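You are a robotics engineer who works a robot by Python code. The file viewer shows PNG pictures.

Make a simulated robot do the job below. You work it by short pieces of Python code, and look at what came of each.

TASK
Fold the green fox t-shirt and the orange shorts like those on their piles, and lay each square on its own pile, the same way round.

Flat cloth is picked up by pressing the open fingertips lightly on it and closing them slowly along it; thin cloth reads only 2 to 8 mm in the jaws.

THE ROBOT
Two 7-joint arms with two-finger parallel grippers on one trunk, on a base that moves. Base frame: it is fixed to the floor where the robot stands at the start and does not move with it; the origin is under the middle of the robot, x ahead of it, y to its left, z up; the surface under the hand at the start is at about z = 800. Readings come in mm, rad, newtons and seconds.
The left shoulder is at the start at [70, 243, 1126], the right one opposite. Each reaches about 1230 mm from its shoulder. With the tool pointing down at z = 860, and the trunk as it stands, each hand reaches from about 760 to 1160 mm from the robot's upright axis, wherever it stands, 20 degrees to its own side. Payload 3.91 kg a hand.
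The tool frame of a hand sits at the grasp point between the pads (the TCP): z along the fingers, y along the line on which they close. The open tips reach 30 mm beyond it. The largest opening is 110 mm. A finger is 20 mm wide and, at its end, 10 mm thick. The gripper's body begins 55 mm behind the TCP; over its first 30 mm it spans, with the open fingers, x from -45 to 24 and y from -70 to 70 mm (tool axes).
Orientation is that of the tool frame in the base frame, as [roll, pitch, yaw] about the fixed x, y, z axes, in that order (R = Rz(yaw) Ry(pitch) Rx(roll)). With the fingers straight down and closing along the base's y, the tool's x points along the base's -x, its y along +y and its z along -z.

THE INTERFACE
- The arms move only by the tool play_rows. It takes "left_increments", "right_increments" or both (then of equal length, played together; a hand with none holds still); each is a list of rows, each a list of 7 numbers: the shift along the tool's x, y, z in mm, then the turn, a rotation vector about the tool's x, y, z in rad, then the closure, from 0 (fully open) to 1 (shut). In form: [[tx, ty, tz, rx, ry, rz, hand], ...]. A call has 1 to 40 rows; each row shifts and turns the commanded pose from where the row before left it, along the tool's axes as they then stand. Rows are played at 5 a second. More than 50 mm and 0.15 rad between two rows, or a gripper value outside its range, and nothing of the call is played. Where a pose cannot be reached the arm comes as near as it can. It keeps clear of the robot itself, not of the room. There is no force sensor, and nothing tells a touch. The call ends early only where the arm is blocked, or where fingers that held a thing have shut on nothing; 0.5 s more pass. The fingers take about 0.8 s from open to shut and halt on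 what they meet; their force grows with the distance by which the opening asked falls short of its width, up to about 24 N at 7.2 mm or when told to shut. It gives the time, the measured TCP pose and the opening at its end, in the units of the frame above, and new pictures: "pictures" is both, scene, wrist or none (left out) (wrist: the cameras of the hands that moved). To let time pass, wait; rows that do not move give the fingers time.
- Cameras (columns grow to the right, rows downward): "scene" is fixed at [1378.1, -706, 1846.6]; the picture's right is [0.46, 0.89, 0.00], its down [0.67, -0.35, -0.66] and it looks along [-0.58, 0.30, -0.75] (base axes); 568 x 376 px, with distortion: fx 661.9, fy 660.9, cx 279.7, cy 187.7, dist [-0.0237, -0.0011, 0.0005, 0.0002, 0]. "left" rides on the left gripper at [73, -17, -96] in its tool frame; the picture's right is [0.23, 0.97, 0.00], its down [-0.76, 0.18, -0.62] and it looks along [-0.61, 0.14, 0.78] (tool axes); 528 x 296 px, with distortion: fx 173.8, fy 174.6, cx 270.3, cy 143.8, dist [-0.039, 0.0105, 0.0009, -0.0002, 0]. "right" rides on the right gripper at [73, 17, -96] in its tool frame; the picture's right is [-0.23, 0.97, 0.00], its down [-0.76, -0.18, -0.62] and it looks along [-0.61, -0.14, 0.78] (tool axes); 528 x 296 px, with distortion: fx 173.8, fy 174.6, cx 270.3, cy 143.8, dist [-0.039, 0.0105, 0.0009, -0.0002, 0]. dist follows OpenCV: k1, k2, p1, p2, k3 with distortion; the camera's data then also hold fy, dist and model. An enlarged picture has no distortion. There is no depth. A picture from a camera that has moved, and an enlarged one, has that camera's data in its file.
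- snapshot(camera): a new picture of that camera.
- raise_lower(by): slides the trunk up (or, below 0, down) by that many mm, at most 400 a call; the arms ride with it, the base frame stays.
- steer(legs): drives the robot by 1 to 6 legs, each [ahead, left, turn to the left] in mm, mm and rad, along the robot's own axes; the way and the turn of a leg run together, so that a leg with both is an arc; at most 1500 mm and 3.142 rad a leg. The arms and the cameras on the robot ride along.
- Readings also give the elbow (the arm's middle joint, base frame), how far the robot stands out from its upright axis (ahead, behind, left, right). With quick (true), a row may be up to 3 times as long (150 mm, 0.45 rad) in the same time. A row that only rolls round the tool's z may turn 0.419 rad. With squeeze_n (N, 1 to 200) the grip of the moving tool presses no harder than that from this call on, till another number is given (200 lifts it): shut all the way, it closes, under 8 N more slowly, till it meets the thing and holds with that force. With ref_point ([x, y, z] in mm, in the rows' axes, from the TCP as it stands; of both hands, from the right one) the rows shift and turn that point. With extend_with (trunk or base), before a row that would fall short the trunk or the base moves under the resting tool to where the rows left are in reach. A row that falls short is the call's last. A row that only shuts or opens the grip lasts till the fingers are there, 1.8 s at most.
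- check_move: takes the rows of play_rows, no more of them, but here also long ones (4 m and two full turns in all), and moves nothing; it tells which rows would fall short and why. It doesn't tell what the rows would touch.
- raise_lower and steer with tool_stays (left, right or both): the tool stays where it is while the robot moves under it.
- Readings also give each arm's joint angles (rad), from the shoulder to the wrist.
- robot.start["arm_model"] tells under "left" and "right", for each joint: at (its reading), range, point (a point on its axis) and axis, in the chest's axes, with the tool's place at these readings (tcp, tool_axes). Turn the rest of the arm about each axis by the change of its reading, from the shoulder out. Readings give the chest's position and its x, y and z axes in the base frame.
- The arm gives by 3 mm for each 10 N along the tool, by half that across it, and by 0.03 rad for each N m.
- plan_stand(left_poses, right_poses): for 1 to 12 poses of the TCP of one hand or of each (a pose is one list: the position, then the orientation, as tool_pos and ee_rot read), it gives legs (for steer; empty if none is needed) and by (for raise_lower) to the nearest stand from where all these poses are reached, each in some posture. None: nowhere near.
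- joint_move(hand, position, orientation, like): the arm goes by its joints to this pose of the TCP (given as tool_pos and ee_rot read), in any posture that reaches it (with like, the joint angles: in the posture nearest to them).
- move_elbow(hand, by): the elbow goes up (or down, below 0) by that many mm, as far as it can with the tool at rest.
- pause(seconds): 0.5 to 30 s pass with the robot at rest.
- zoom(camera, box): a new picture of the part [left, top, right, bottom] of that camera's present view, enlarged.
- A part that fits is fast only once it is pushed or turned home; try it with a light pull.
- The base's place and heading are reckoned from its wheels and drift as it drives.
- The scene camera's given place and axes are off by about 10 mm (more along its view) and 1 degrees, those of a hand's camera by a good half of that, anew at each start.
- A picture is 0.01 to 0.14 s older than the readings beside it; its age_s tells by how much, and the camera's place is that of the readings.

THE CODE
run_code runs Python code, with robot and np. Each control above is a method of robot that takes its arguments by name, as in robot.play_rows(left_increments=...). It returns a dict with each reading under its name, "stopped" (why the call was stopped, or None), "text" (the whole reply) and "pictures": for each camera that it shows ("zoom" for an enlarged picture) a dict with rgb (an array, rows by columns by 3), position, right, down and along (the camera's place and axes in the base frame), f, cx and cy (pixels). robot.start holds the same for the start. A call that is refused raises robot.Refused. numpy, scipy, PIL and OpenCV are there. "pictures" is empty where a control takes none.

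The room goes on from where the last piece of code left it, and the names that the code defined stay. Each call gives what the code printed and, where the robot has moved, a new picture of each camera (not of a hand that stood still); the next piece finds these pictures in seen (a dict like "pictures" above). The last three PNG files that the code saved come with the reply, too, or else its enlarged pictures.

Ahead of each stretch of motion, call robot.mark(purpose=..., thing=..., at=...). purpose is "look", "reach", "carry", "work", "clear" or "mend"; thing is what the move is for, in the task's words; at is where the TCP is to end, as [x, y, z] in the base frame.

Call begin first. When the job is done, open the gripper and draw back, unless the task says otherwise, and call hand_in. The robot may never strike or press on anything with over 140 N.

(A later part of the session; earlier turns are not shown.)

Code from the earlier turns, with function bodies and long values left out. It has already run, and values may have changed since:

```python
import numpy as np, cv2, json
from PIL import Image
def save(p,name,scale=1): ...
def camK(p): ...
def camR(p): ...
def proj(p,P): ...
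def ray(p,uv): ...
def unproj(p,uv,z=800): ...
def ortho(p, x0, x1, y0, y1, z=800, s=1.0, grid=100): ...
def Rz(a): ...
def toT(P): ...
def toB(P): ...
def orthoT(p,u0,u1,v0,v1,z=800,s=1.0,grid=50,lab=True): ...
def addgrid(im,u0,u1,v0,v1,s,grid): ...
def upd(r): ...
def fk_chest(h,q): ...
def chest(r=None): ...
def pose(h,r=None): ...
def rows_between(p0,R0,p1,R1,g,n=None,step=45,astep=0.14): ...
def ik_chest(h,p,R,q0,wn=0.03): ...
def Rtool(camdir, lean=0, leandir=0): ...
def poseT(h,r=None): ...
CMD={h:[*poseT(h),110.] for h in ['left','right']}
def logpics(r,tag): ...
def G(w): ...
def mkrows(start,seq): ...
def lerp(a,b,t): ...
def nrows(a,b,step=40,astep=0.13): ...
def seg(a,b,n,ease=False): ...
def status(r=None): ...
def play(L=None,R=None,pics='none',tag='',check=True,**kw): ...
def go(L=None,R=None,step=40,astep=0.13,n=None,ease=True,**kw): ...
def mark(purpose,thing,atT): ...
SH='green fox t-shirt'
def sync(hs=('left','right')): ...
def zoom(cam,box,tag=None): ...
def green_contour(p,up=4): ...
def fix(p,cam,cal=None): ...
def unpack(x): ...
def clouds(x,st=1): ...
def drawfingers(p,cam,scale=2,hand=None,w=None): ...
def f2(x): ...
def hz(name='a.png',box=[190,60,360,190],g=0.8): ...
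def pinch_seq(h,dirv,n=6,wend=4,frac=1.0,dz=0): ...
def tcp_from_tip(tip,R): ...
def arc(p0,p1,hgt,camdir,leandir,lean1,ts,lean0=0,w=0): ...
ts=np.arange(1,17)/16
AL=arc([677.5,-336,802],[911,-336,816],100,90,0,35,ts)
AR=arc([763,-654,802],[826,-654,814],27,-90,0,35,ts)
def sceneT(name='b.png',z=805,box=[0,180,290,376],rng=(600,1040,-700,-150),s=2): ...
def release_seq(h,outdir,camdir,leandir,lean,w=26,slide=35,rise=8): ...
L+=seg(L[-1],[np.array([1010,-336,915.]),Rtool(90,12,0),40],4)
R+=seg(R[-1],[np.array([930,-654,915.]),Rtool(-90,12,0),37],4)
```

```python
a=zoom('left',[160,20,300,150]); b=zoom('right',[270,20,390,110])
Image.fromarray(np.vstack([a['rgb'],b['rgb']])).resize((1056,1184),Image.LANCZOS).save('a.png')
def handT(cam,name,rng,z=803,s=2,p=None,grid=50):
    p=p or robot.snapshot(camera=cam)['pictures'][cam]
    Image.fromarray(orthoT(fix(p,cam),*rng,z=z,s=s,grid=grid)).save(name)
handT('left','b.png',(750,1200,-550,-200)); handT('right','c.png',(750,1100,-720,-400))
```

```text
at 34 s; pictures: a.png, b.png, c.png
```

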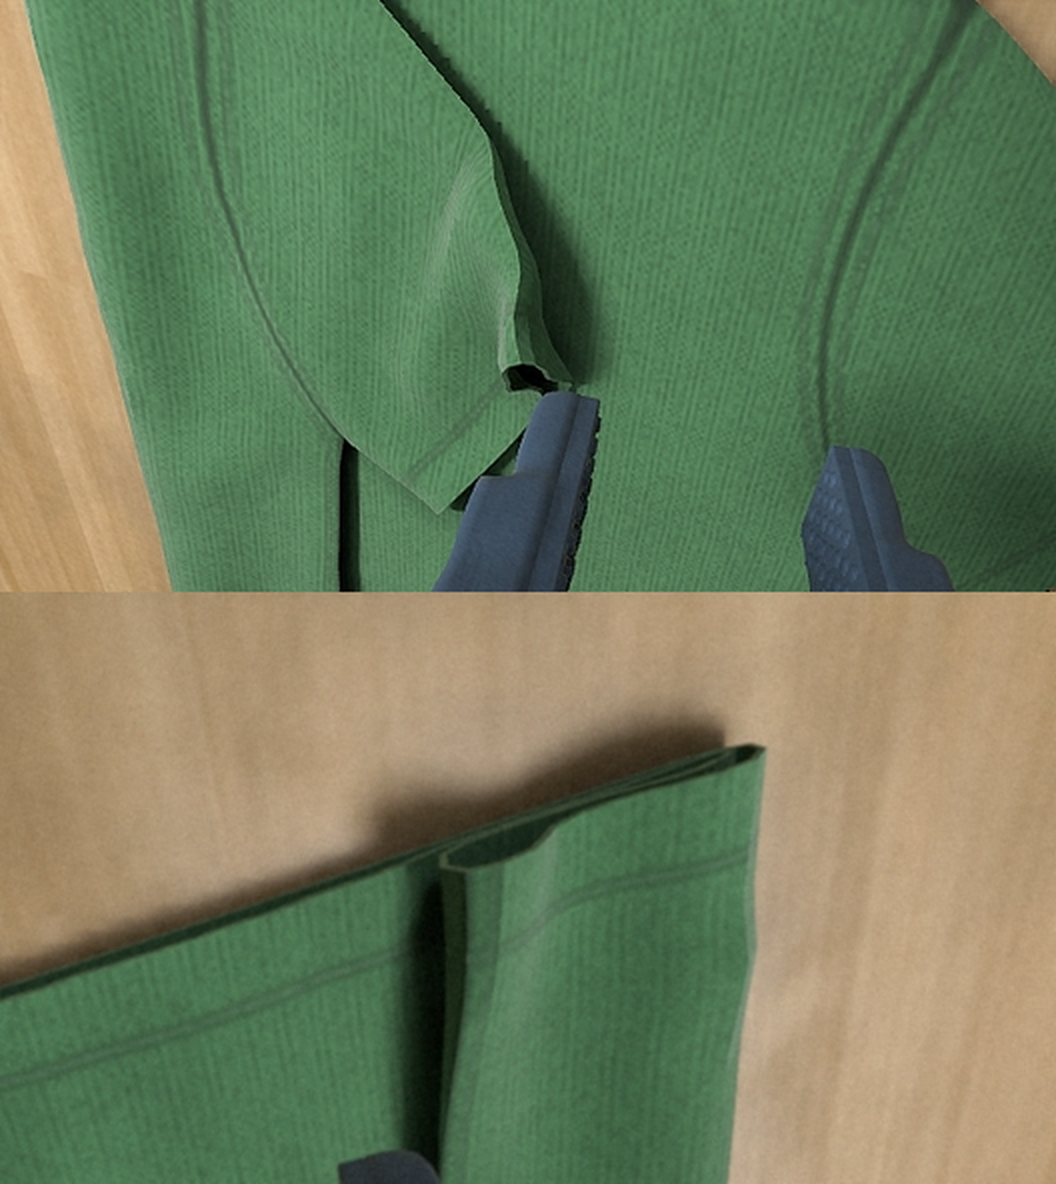

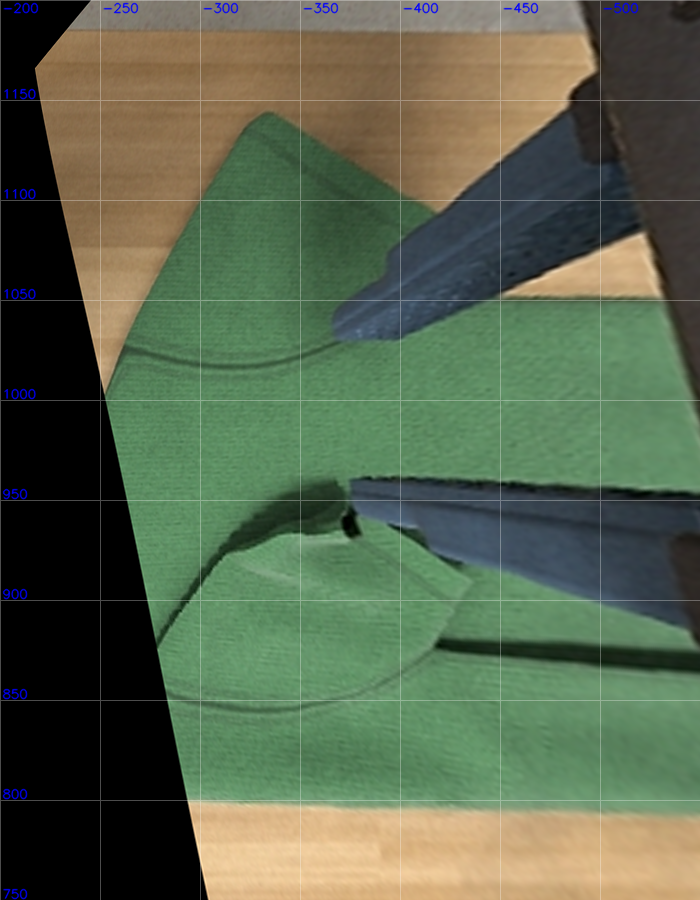

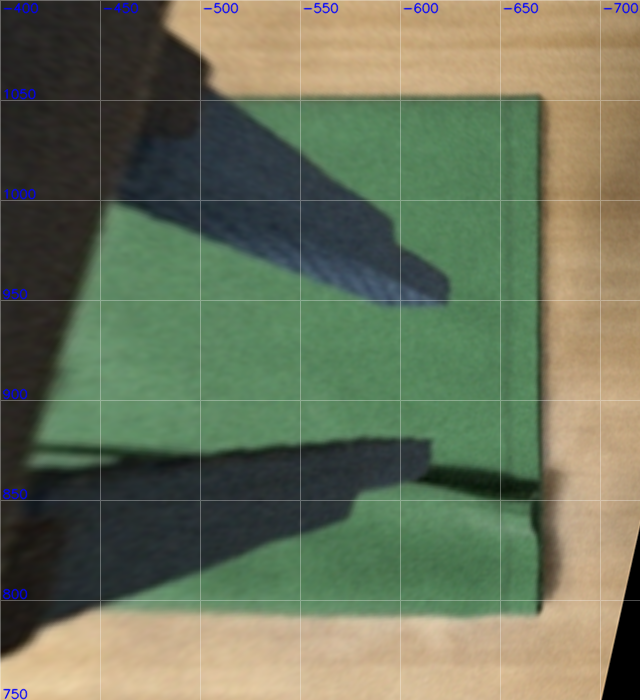

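```python
def path(h,wps):
    # wps: list of (pos,R,w,n)
    cur=CMD[h]; s=[]
    for p,R,w,n in wps:
        nxt=[np.array(p,float),R,w]; s+=seg(cur,nxt,n); cur=nxt
    return s
RL=Rtool(90);RR=Rtool(-90)
mark('work',SH,[1005,-350,837])
L=path('left',[([950,-349,865],RL,56,3),([938,-351,838.5],RL,56,2),([1002,-351,836.5],RL,56,5)])
R=path('right',[([860,-655,865],RR,52,3),([846,-656,837.5],RR,52,2),([898,-656,836],RR,52,5)])
r=play(L,R); status()
mark('reach',SH,[1118,-336,875])
L=path('left',[([1030,-348,862],RL,50,1),([1105,-337,885],RL,43,3)])
R=path('right',[([930,-655,862],RR,45,1),([1020,-654,885],RR,37,3)])
r=play(L,R,pics='both'); status()
handT('left','b.png',(750,1200,-550,-200)); handT('right','c.png',(750,1100,-720,-400))
```

```text
left at [1001.4 -352.   836.9] cmd [1002.  -351.   836.5] rot err [-0.    0.09  0.02] w 56.4 q [ 1.51  0.56 -1.65  1.58  1.51 -1.45 -0.56]
right at [ 898.1 -656.7  836. ] cmd [ 898. -656.  836.] rot err [-0.11  0.02 -0.29] w 51.5 q [ 1.62  0.83 -1.82  1.89  1.53 -1.36 -0.49]
t 36.7 stopped None
left at [1104.8 -338.4  885.5] cmd [1105. -337.  885.] rot err [-0.   -0.02 -0.09] w 43.5 q [ 1.56  0.46 -1.63  1.28  1.57 -1.5  -0.76]
right at [1020.1 -655.1  884.7] cmd [1020. -654.  885.] rot err [-0.11 -0.09 -0.17] w 36.6 q [ 1.67  0.7  -1.79  1.59  1.63 -1.41 -0.68]
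t 38.0 stopped None
at 38 s; pictures: scene, right, left, b.png, c.png
```

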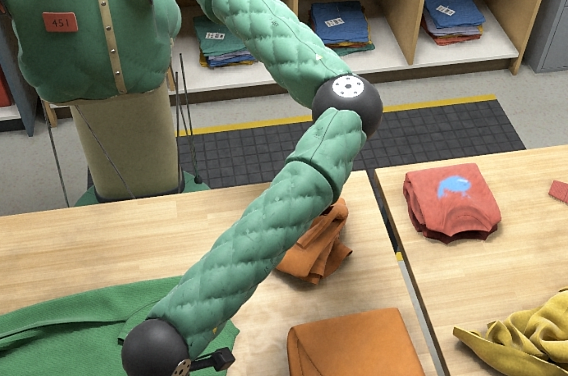

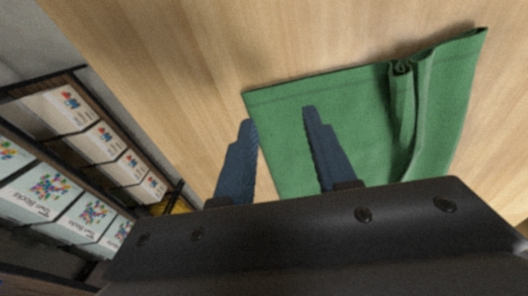

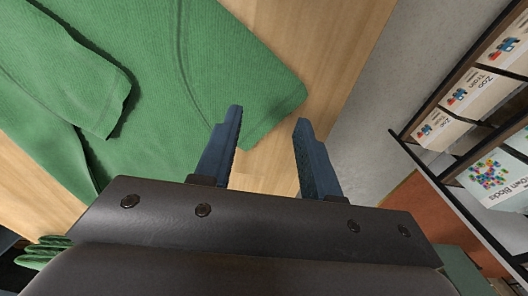

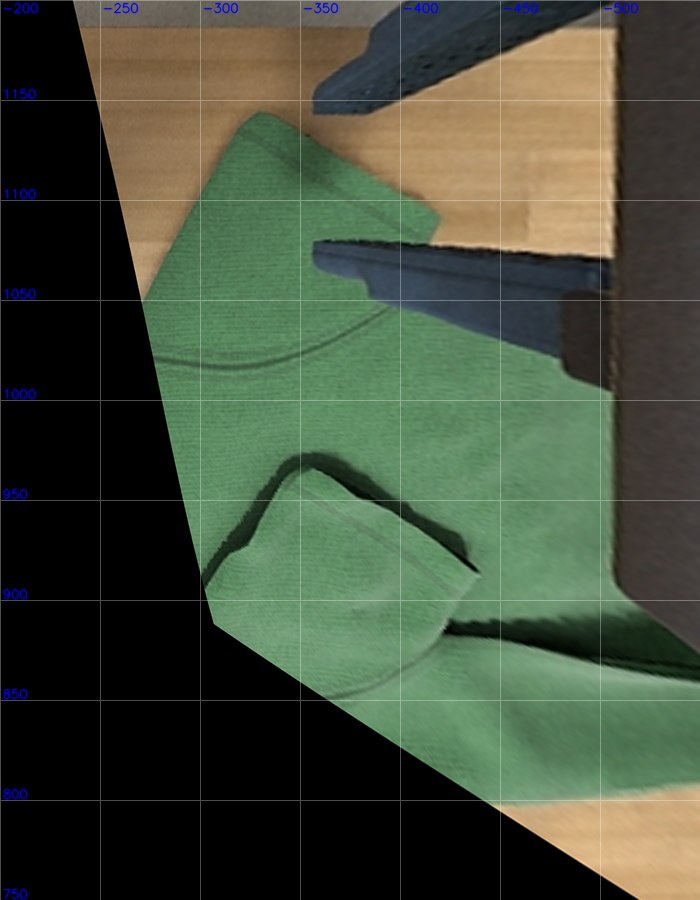

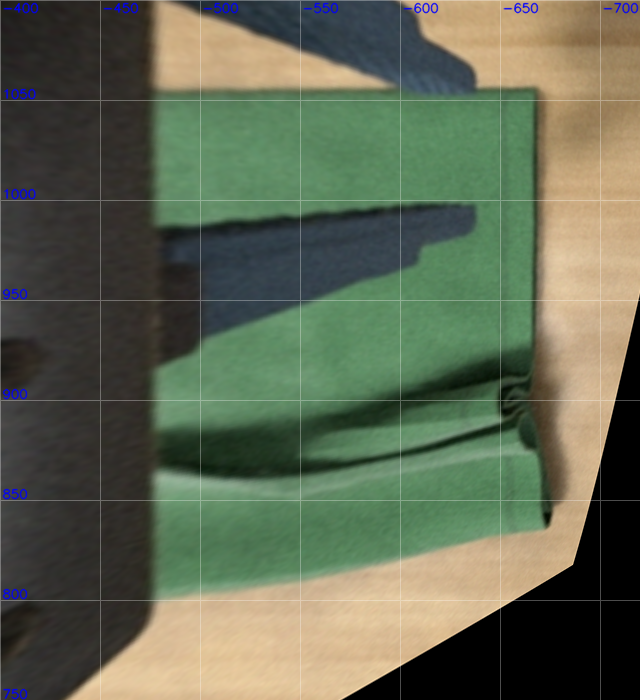

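```python
b=zoom('right',[350,10,510,130]); save(b,'a.png',2)
sceneT()
```

```text
at 38 s; pictures: a.png, b.png
```

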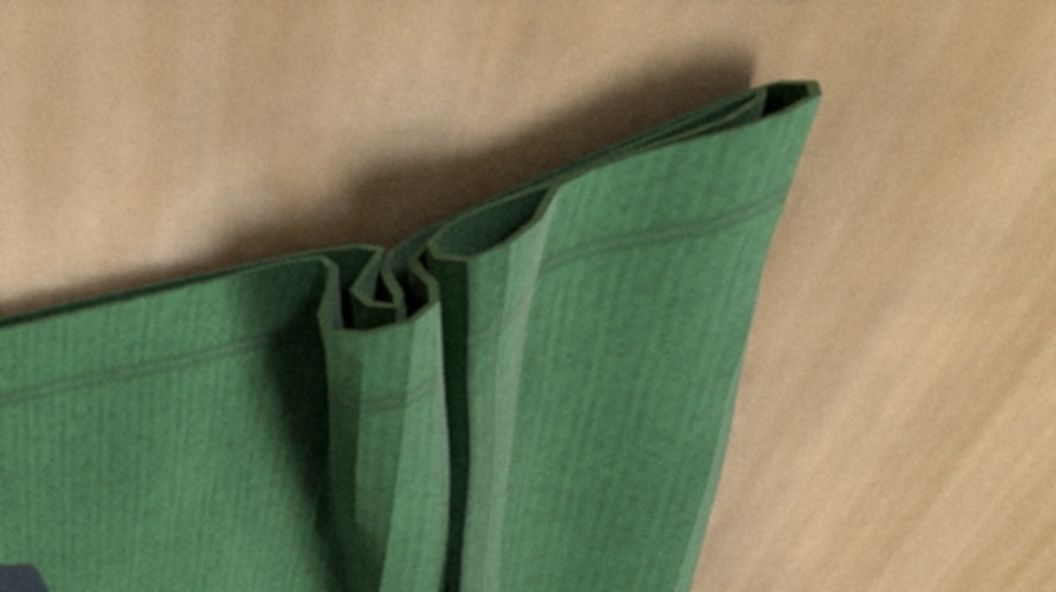

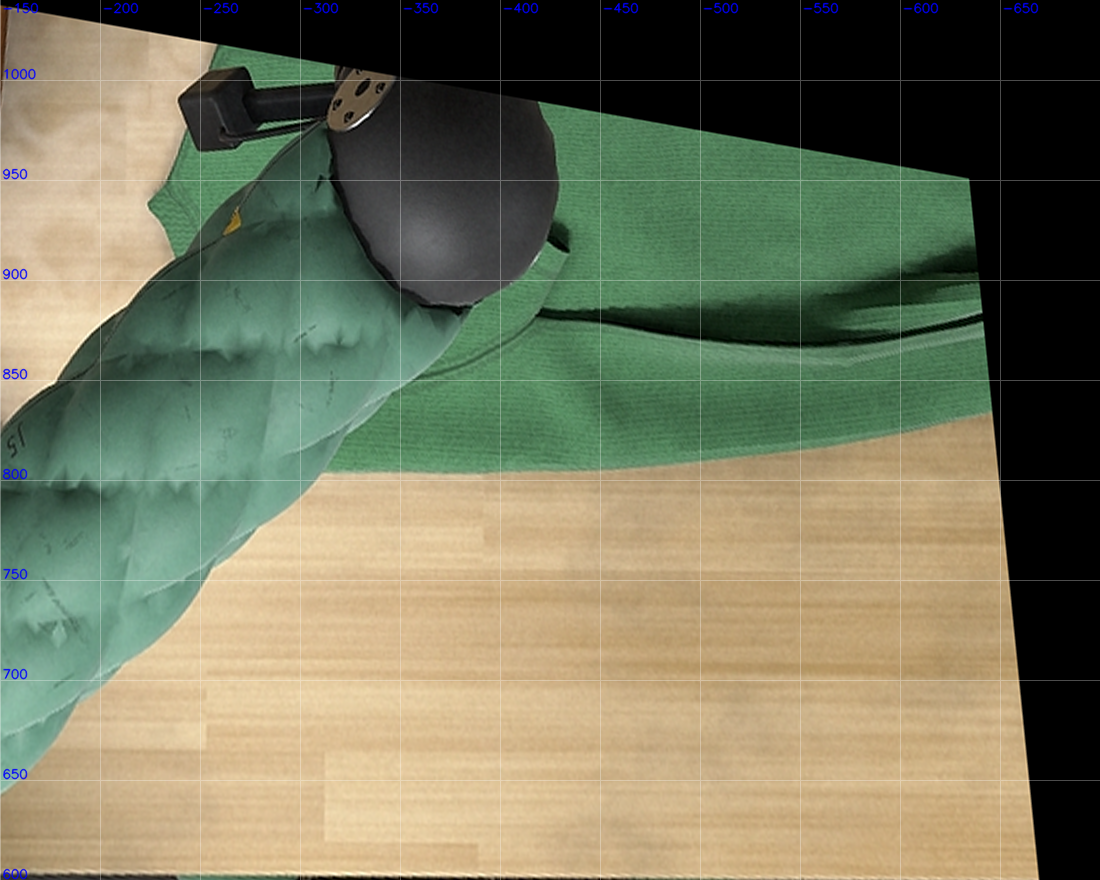

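```python
Rm=Rtool(-90,1.6,0)
mark('mend',SH,[874,-650,832])
R=path('right',[([925,-651,872],Rm,65,3),([895,-650,850],Rm,65,2),([895,-650,836],Rm,65,2),([895,-650,832],Rm,65,2),([873.5,-650,832],Rtool(-90,1.2,0),108,7),([873.5,-650,832],Rtool(-90,1.2,0),108,1)])
r=play(None,R); status()
b=zoom('right',[150,40,420,200]); save(b,'a.png',2)
sceneT()
```

```text
left at [1105.  -338.8  886.2] cmd [1105. -337.  885.] rot err [-0.   -0.09 -0.09] w 43.5 q [ 1.56  0.46 -1.63  1.27  1.57 -1.5  -0.77]
right at [ 874.6 -649.9  833.6] cmd [ 873.5 -650.   832. ] rot err [-0.17 -0.19 -0.23] w 108.3 q [ 1.63  0.83 -1.83  1.94  1.53 -1.36 -0.45]
t 41.4 stopped None
at 41 s; pictures: scene, right, a.png, b.png
```

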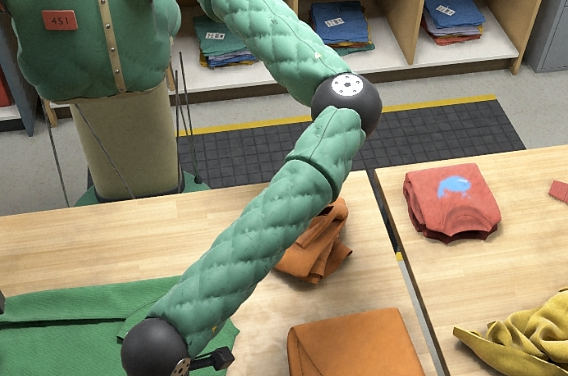

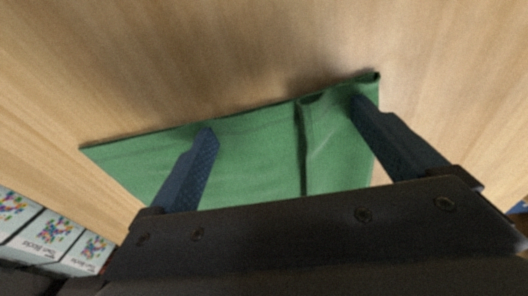

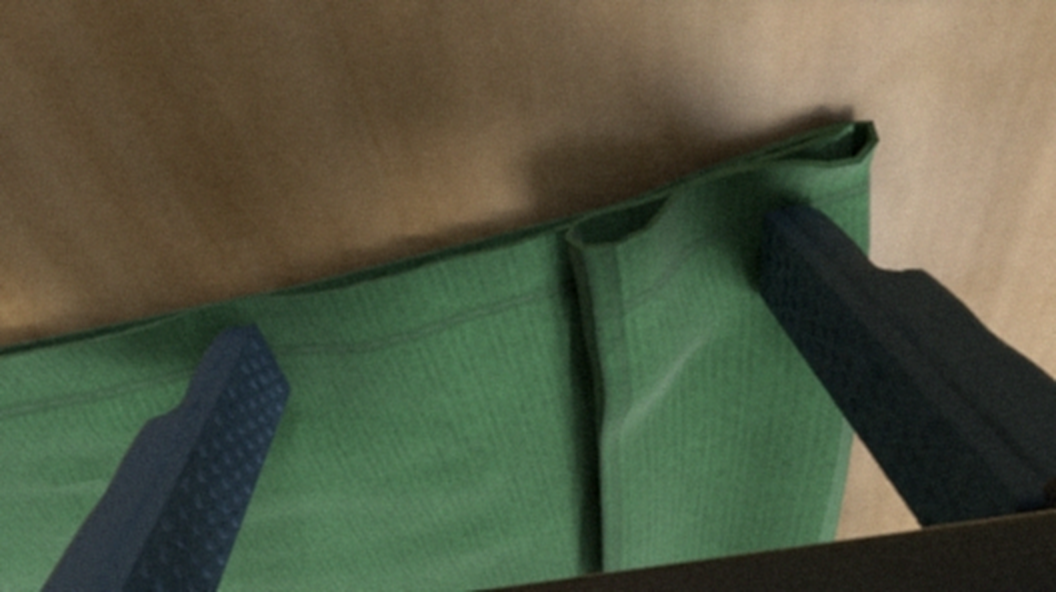

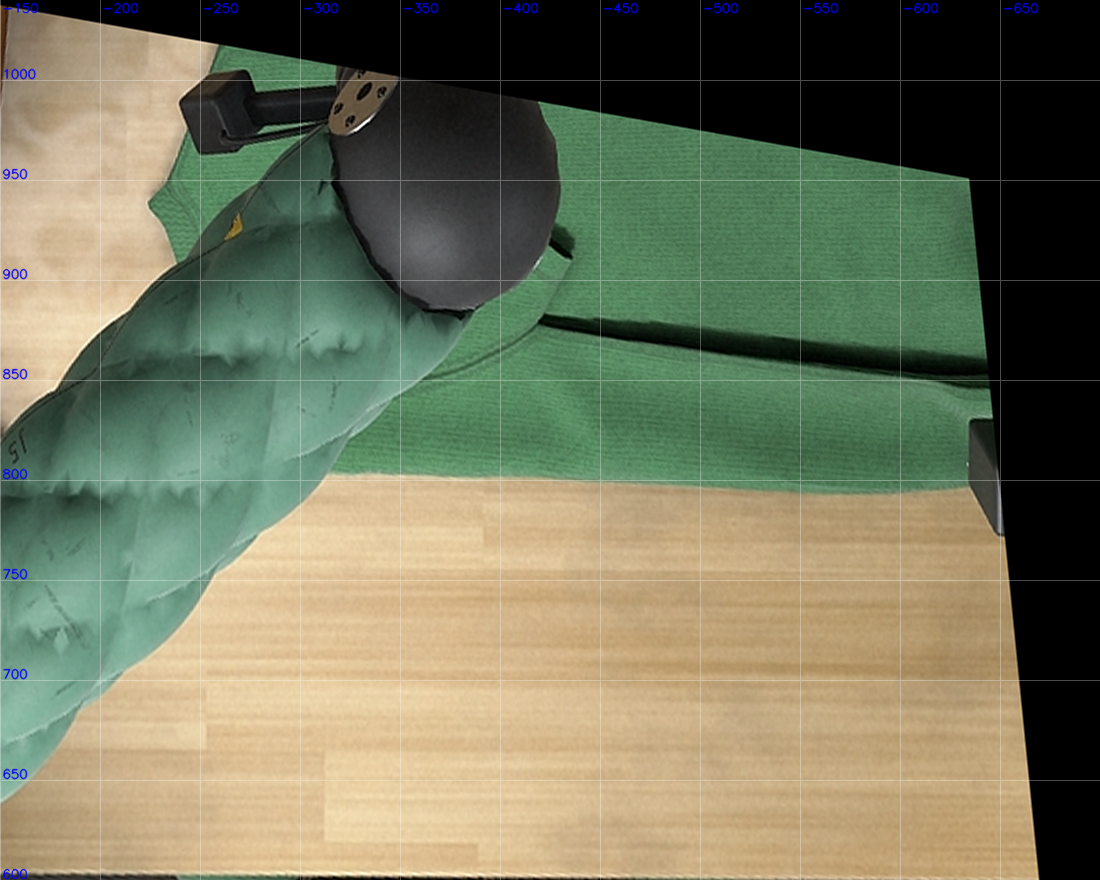

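```python
mark('reach',SH,[1118,-334,830])
CMD['left'][0]=CMD['left'][0]+np.array([0,-1.5,0.5])
R=path('right',[([875,-650,850],RR,108,1),([900,-651,868],RR,90,1),([1005,-653,868],RR,45,3),([1033,-653,850],RR,37,2)])
L=path('left',[([1118,-334,850],RL,43,7)])
r=play(L,R,pics='both'); status()
handT('left','b.png',(1000,1200,-450,-250),s=3,grid=20); handT('right','c.png',(920,1120,-720,-520),s=3,grid=20)
```

```text
left at [1119.6 -334.   850.8] cmd [1118. -334.  850.] rot err [-0.   -0.09 -0.09] w 43.5 q [ 1.53  0.44 -1.65  1.22  1.56 -1.46 -0.8 ]
right at [1033.2 -653.8  849.7] cmd [1033. -653.  850.] rot err [-0.11 -0.09 -0.12] w 37.5 q [ 1.63  0.67 -1.8   1.54  1.61 -1.38 -0.7 ]
t 43.9 stopped None
at 44 s; pictures: scene, right, left, b.png, c.png
```

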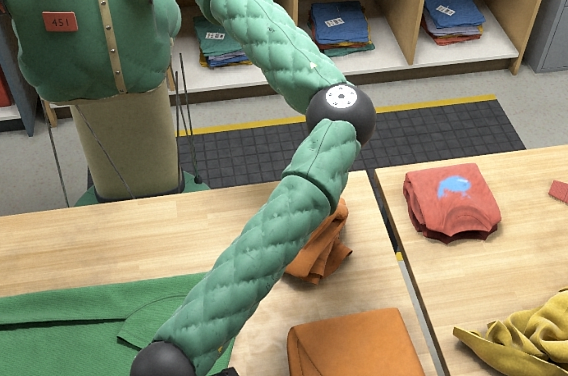

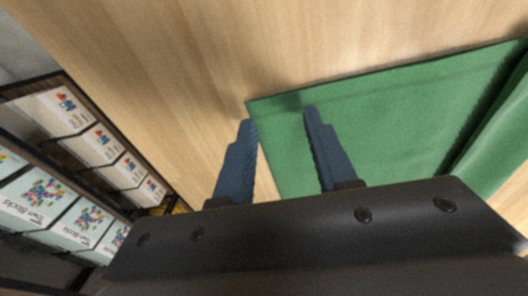

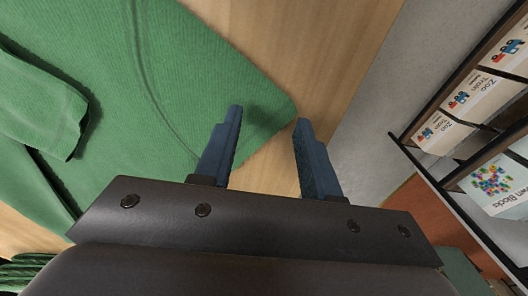

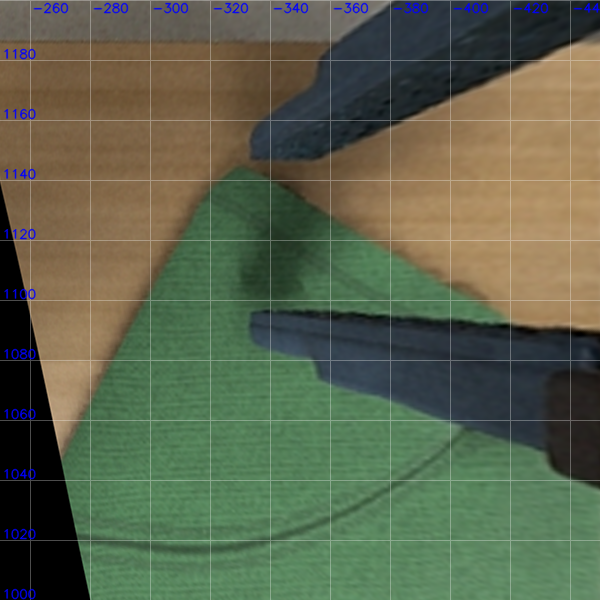

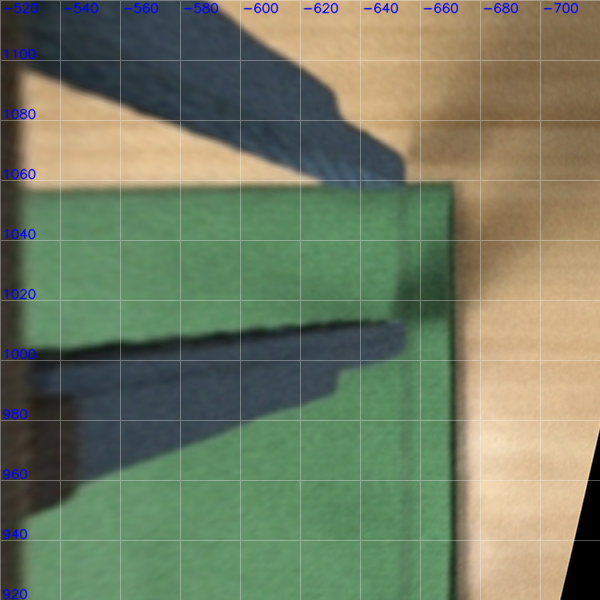

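```python
sync()
L=path('left',[([1117,-332,837],RL,43,2),([1117,-332,830],RL,43,3)])
R=path('right',[([1037,-654,837],RR,37,2),([1037,-654,830],RR,37,3)])
play(L,R); status()
r=play(pinch_seq('left',[-1,0,0],7),pinch_seq('right',[-1,0,0],7)); status(); hz()
```

```text
left at [1116.6 -332.2  832.1] cmd [1117. -332.  830.] rot err [-0.11 -0.09 -0.09] w 43.5 q [ 1.51  0.44 -1.65  1.22  1.55 -1.44 -0.8 ]
right at [1037.8 -654.1  832.4] cmd [1037. -654.  830.] rot err [-0.11  0.09 -0.23] w 36.8 q [ 1.61  0.66 -1.8   1.51  1.6  -1.36 -0.71]
t 45.6 stopped None
left at [1097.3 -332.3  832.1] cmd [1097.5 -332.   830. ] rot err [-0.11 -0.32 -0.09] w 3.9 q [ 1.51  0.47 -1.64  1.29  1.53 -1.44 -0.76]
right at [1021.1 -653.5  832.4] cmd [1020.5 -654.   830. ] rot err [-0.   -0.09 -0.23] w 5.3 q [ 1.61  0.68 -1.79  1.57  1.59 -1.36 -0.68]
t 47.6 stopped None
at 48 s; pictures: scene, right, left, a.png
```

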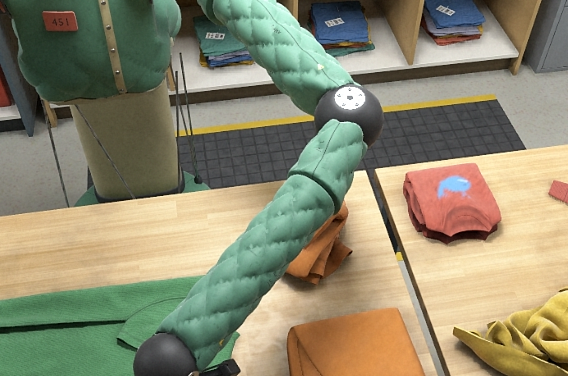

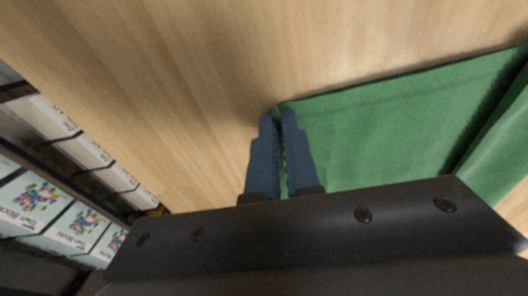

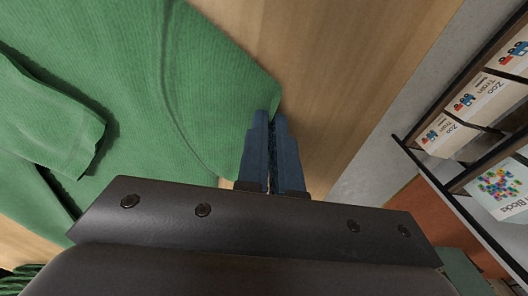

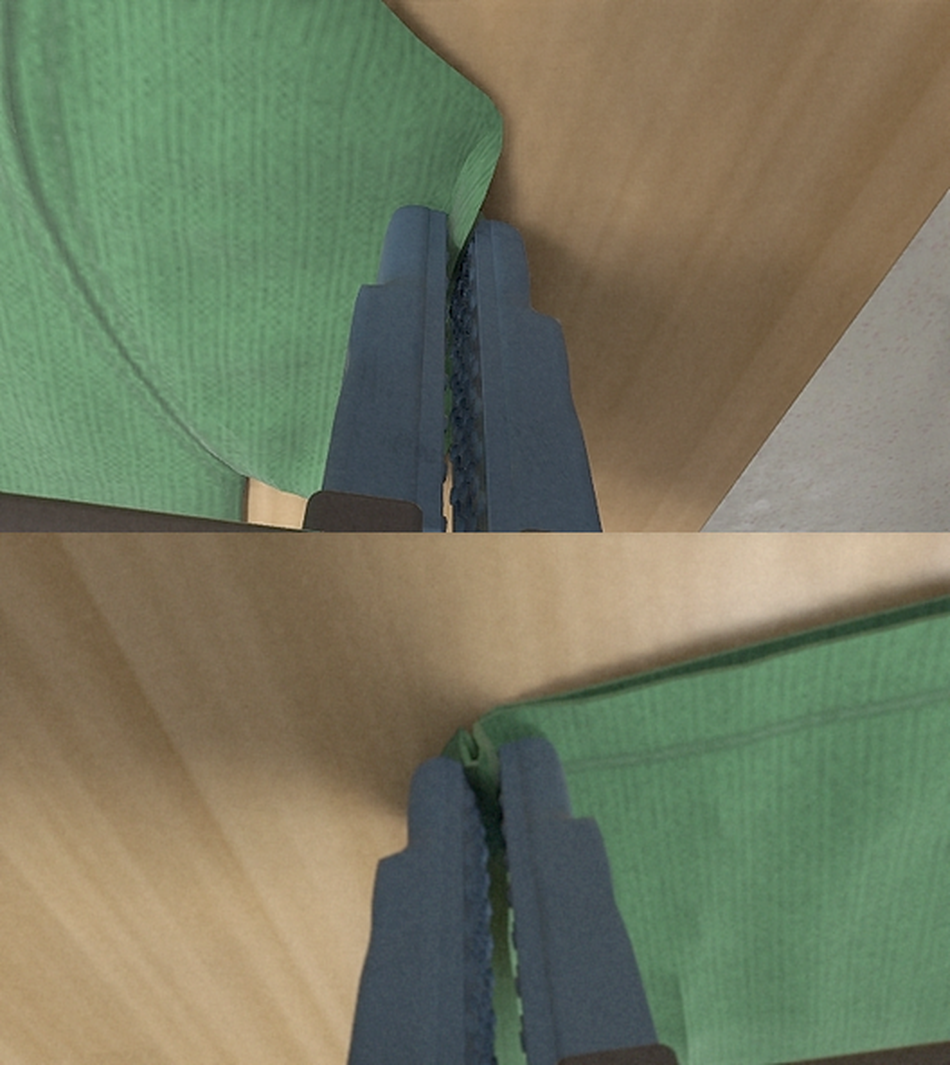

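```python
AL=arc([1097.5,-332,802],[883,-332,820],97,90,180,35,ts)
AR=arc([1020.5,-654,802],[942,-654,814],31,-90,180,35,ts)
mark('work',SH,AL[-1][0])
r=play(AL,AR,pics='both'); status()
handT('left','b.png',(780,1080,-450,-200),s=2.5,grid=20,z=805); handT('right','c.png',(780,1080,-720,-470),s=2.5,grid=20,z=805); hz()
```

```text
left at [ 865.3 -331.6  844.5] cmd [ 865.8 -332.   844.6] rot err [-0.11  0.07  0.08] w 3.7 q [ 1.52  0.78 -1.76  2.17  0.78 -1.33 -0.04]
right at [ 925.1 -653.7  838.8] cmd [ 924.8 -654.   838.6] rot err [ 0.29 -0.1  -0.17] w 5.1 q [ 1.6   0.88 -1.87  2.07  0.82 -1.16 -0.15]
t 51.8 stopped None
at 52 s; pictures: scene, right, left, b.png, c.png, a.png
```

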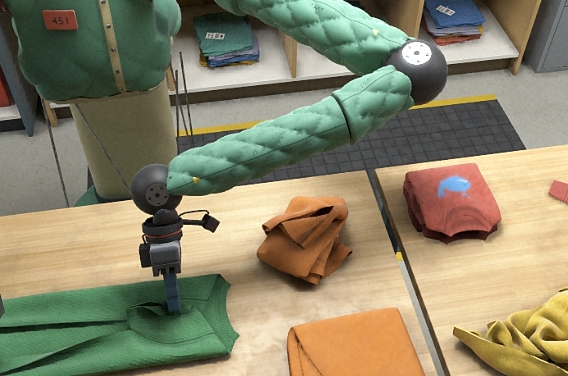

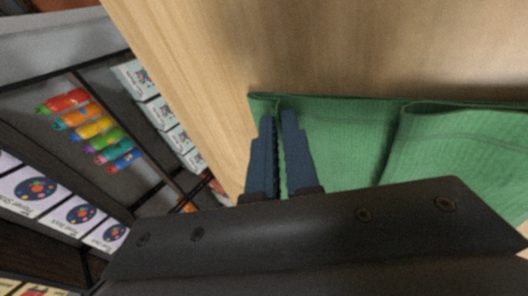

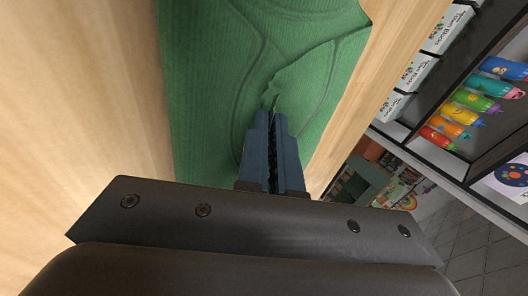

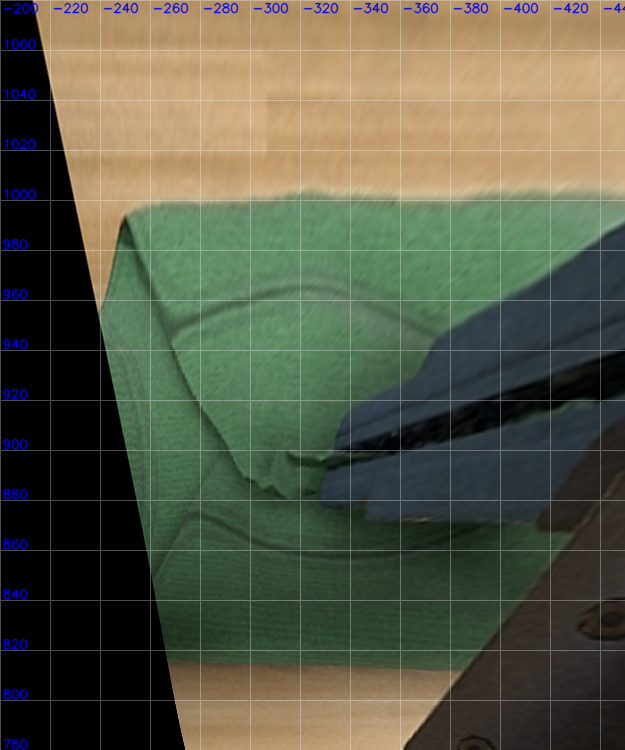

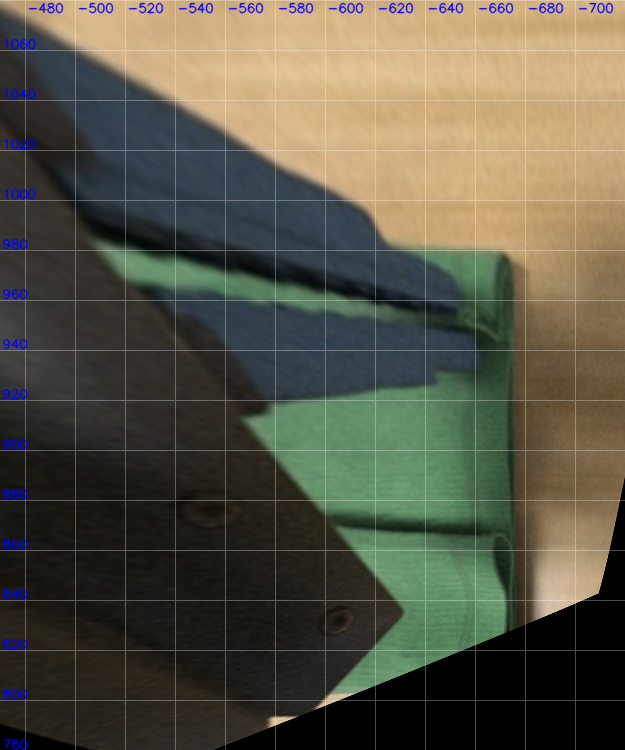

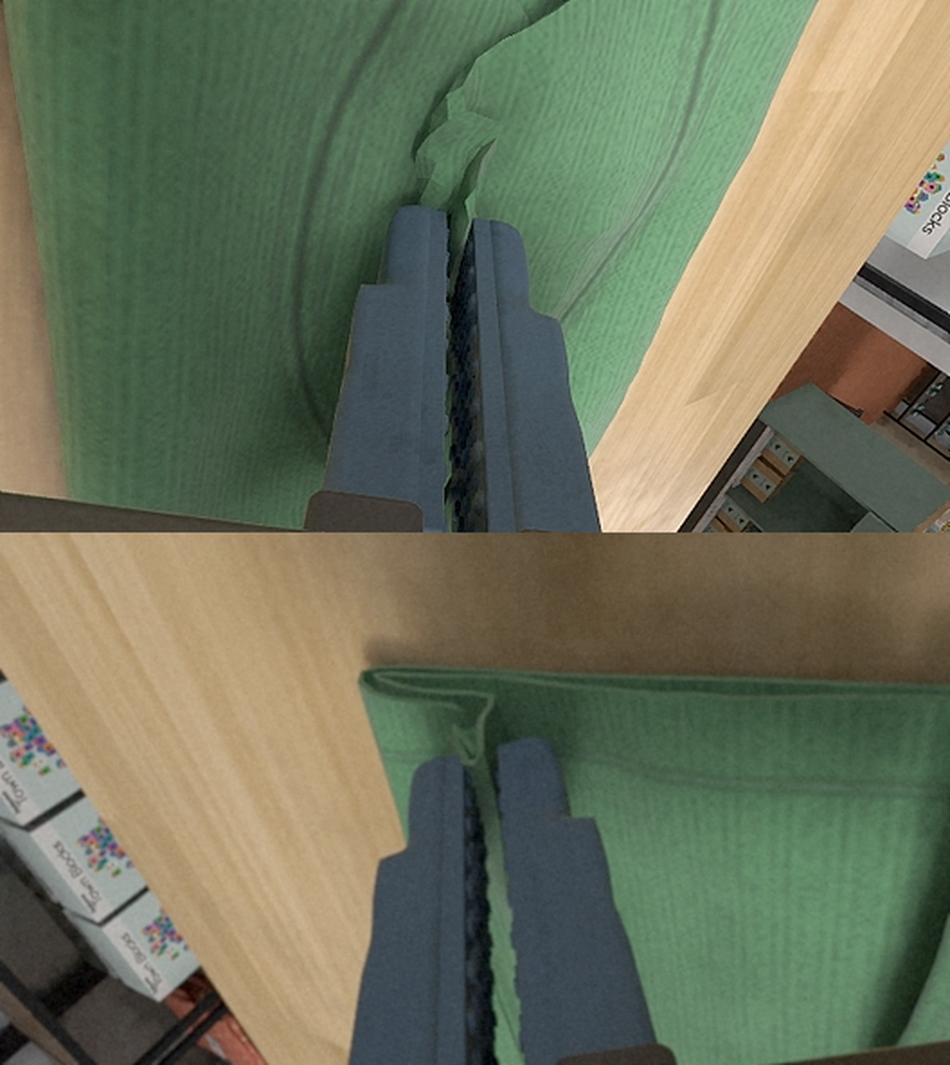

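```python
p=sceneT(z=806,rng=(740,1040,-700,-180),s=2.4)
```

```text
at 52 s; pictures: b.png
```

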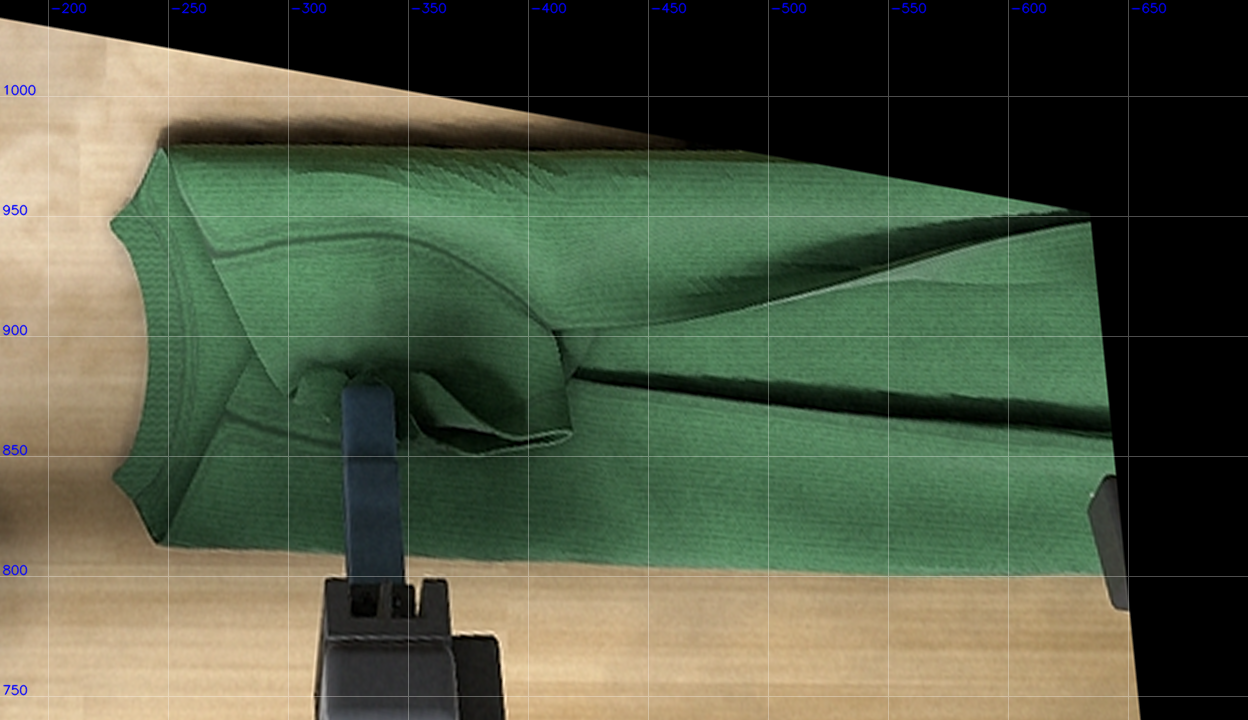

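```python
def tipwp(h,wps):
    return path(h,[(tcp_from_tip(t,R),R,w,n) for t,R,w,n in wps])
RLl=Rtool(90,35,180);RRl=Rtool(-90,35,180)
L=tipwp('left',[([892,-332,836],RLl,0,2),([899,-332,832],RLl,0,1),([898,-332,820],RLl,0,2)])
R=tipwp('right',[([948,-654,822],RRl,0,2),([952,-654,820],RRl,0,1),([951,-654,813],RRl,0,2)])
play(L,R)
mark('clear',SH,[800,-332,880])
L=tipwp('left',[([897,-332,820],Rtool(90,28,180),16,1),([895,-333,820],Rtool(90,21,180),30,1),([890,-334,819],Rtool(90,14,180),30,1),([875,-335,817],Rtool(90,7,180),30,1),([858,-336,816],RL,30,1),([820,-337,816],RL,30,3),([800,-337,850],RL,40,2)])
R=tipwp('right',[([950,-654,813],Rtool(-90,28,180),16,1),([949,-654,813],Rtool(-90,21,180),28,1),([946,-654,813],Rtool(-90,14,180),28,1),([935,-654,814],Rtool(-90,7,180),28,1),([922,-654,815],RR,28,1),([895,-654,818],RR,28,3),([875,-656,850],RR,40,2)])
r=play(L,R,pics='both'); status()
p=sceneT(z=806,rng=(740,1040,-700,-180),s=2.4)
handT('left','a.png',(780,1080,-450,-200),s=2.5,grid=20,z=805); handT('right','c.png',(780,1080,-720,-470),s=2.5,grid=20,z=805)
```

```text
left at [ 798.6 -336.8  880.1] cmd [ 800. -337.  880.] rot err [ 0.29 -0.21  0.02] w 39.6 q [ 1.58  0.76 -1.68  2.1   1.51 -1.48 -0.24]
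right at [ 875.4 -656.6  880.7] cmd [ 875. -656.  880.] rot err [-0.   -0.09 -0.12] w 40.0 q [ 1.7   0.85 -1.82  1.96  1.58 -1.39 -0.46]
t 56.0 stopped None
at 56 s; pictures: scene, right, left, b.png, a.png, c.png
```

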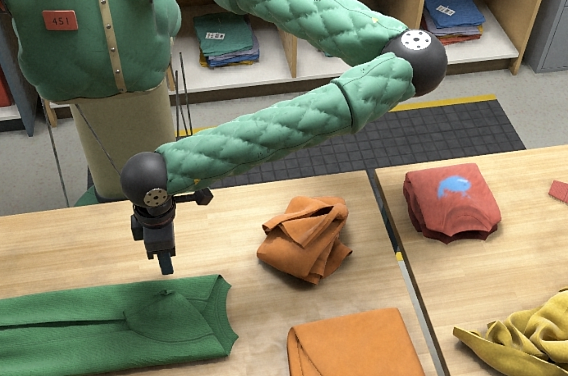

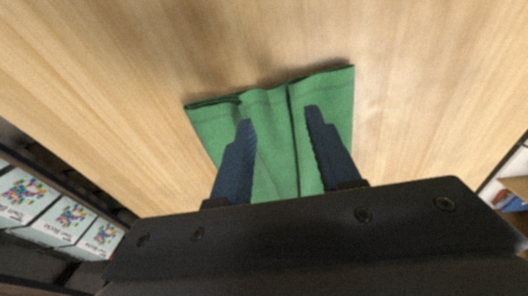

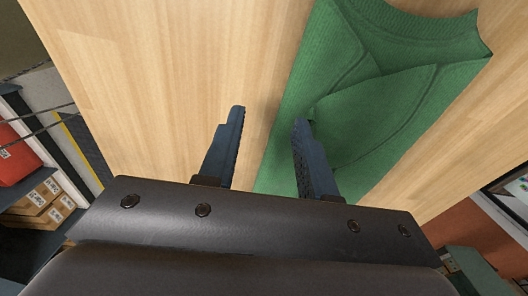

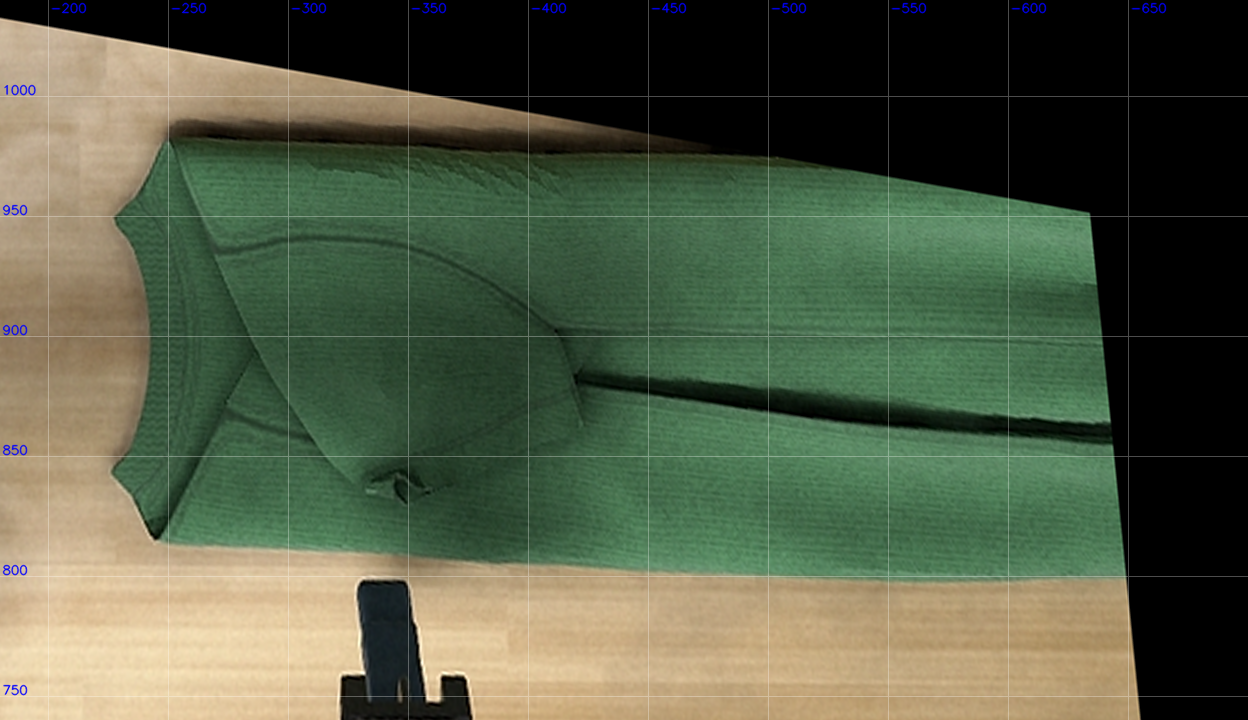

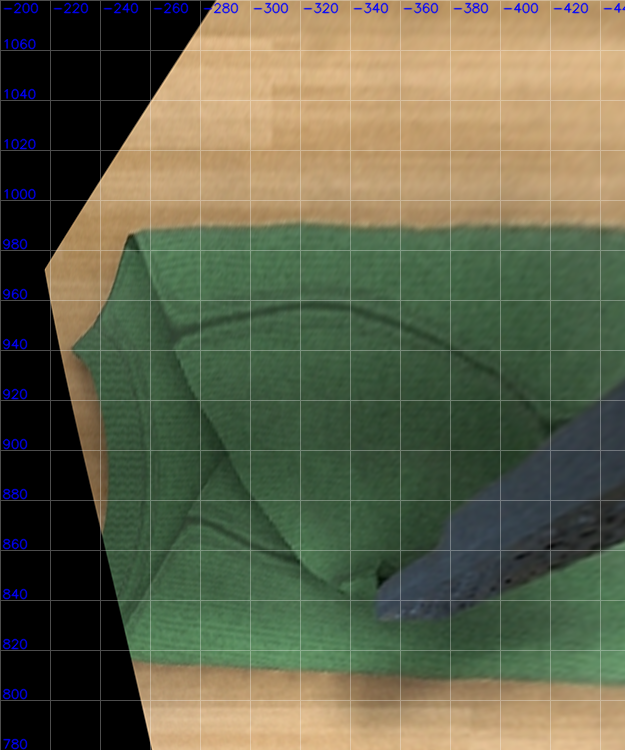

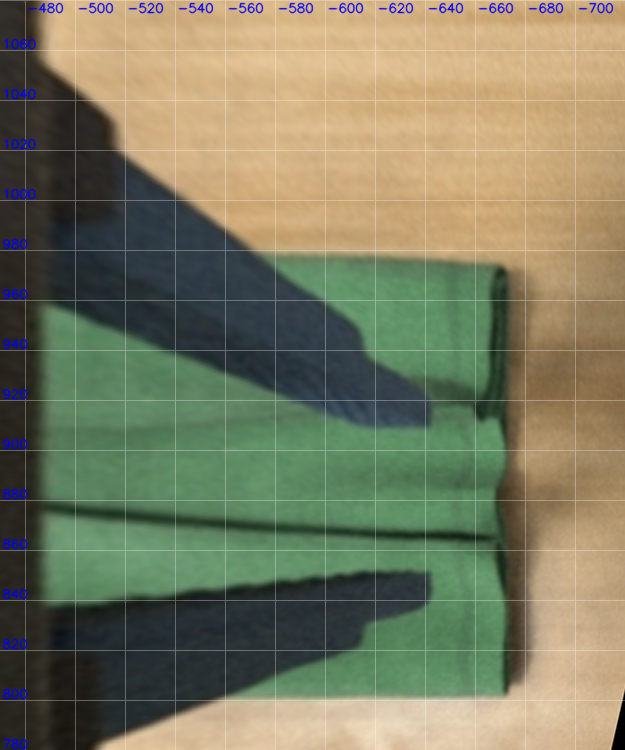

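```python
sync()
def bez(h,pts,R1,w1,n):
    # smooth curve from the present aim through control points
    P=[CMD[h][0]]+[np.array(p,float) for p in pts]; s=[]
    for t in np.arange(1,n+1)/n:
        te=0.6*t+0.4*(3*t*t-2*t**3); Q=list(P)
        while len(Q)>1: Q=[a*(1-te)+b*te for a,b in zip(Q[:-1],Q[1:])]
        l=lerp(CMD[h],[P[-1],R1,w1],t); s.append([Q[0],l[1],l[2]])
    return s
RF=Rtool(0);RN=Rtool(180)
L=bez('left',[[980,-380,930],[985,-600,910],[955,-648,862]],RF,43,13)
R=bez('right',[[830,-680,900],[815,-660,890],[822,-648,862]],RN,43,13)
mark('reach',SH,[955,-648,833])
def chk(L=None,R=None):
    S={h:s for h,s in (('left',L),('right',R)) if s is not None}
    print(robot.check_move(**{h+'_increments':mkrows(CMD[h],s) for h,s in S.items()})['text'])
t2=np.arange(1,21)/20
FL=arc([955,-629,804],[966,-287,823],140,0,90,35,t2); FR=arc([822,-629,804],[833,-287,823],140,180,90,35,t2)
chk(L+FL,R+FR)
```

```text
every row is in reach
at 56 s; pictures: scene
```

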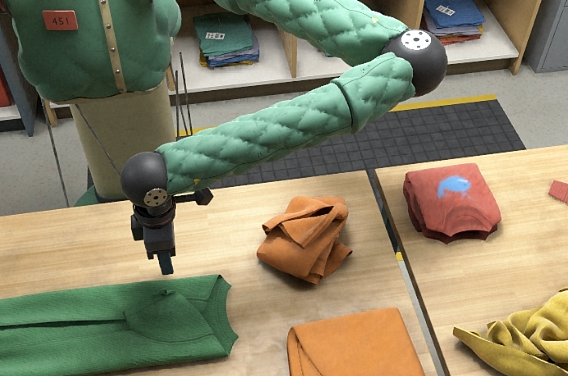

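```python
r=play(L,R,pics='both'); status()
handT('left','a.png',(770,1030,-720,-520),s=3,grid=20,z=806,p=r['pictures']['left']); handT('right','c.png',(770,1030,-720,-520),s=3,grid=20,z=806,p=r['pictures']['right'])
Zp=zoom('right',[0,20,170,190],'pile'); save(Zp,'b.png',2)
```

```text
left at [ 955.3 -648.7  862.3] cmd [ 955. -648.  862.] rot err [-0.21  0.29  0.13] w 42.6 q [ 1.55  0.12 -1.66  1.4   1.56 -1.47 -1.87]
right at [ 821.2 -646.8  861.8] cmd [ 822. -648.  862.] rot err [0.32 0.23 0.2 ] w 43.0 q [ 1.69  0.88 -1.85  2.08  1.54 -1.37  1.2 ]
t 59.6 stopped None
at 60 s; pictures: scene, right, left, a.png, c.png, b.png
```

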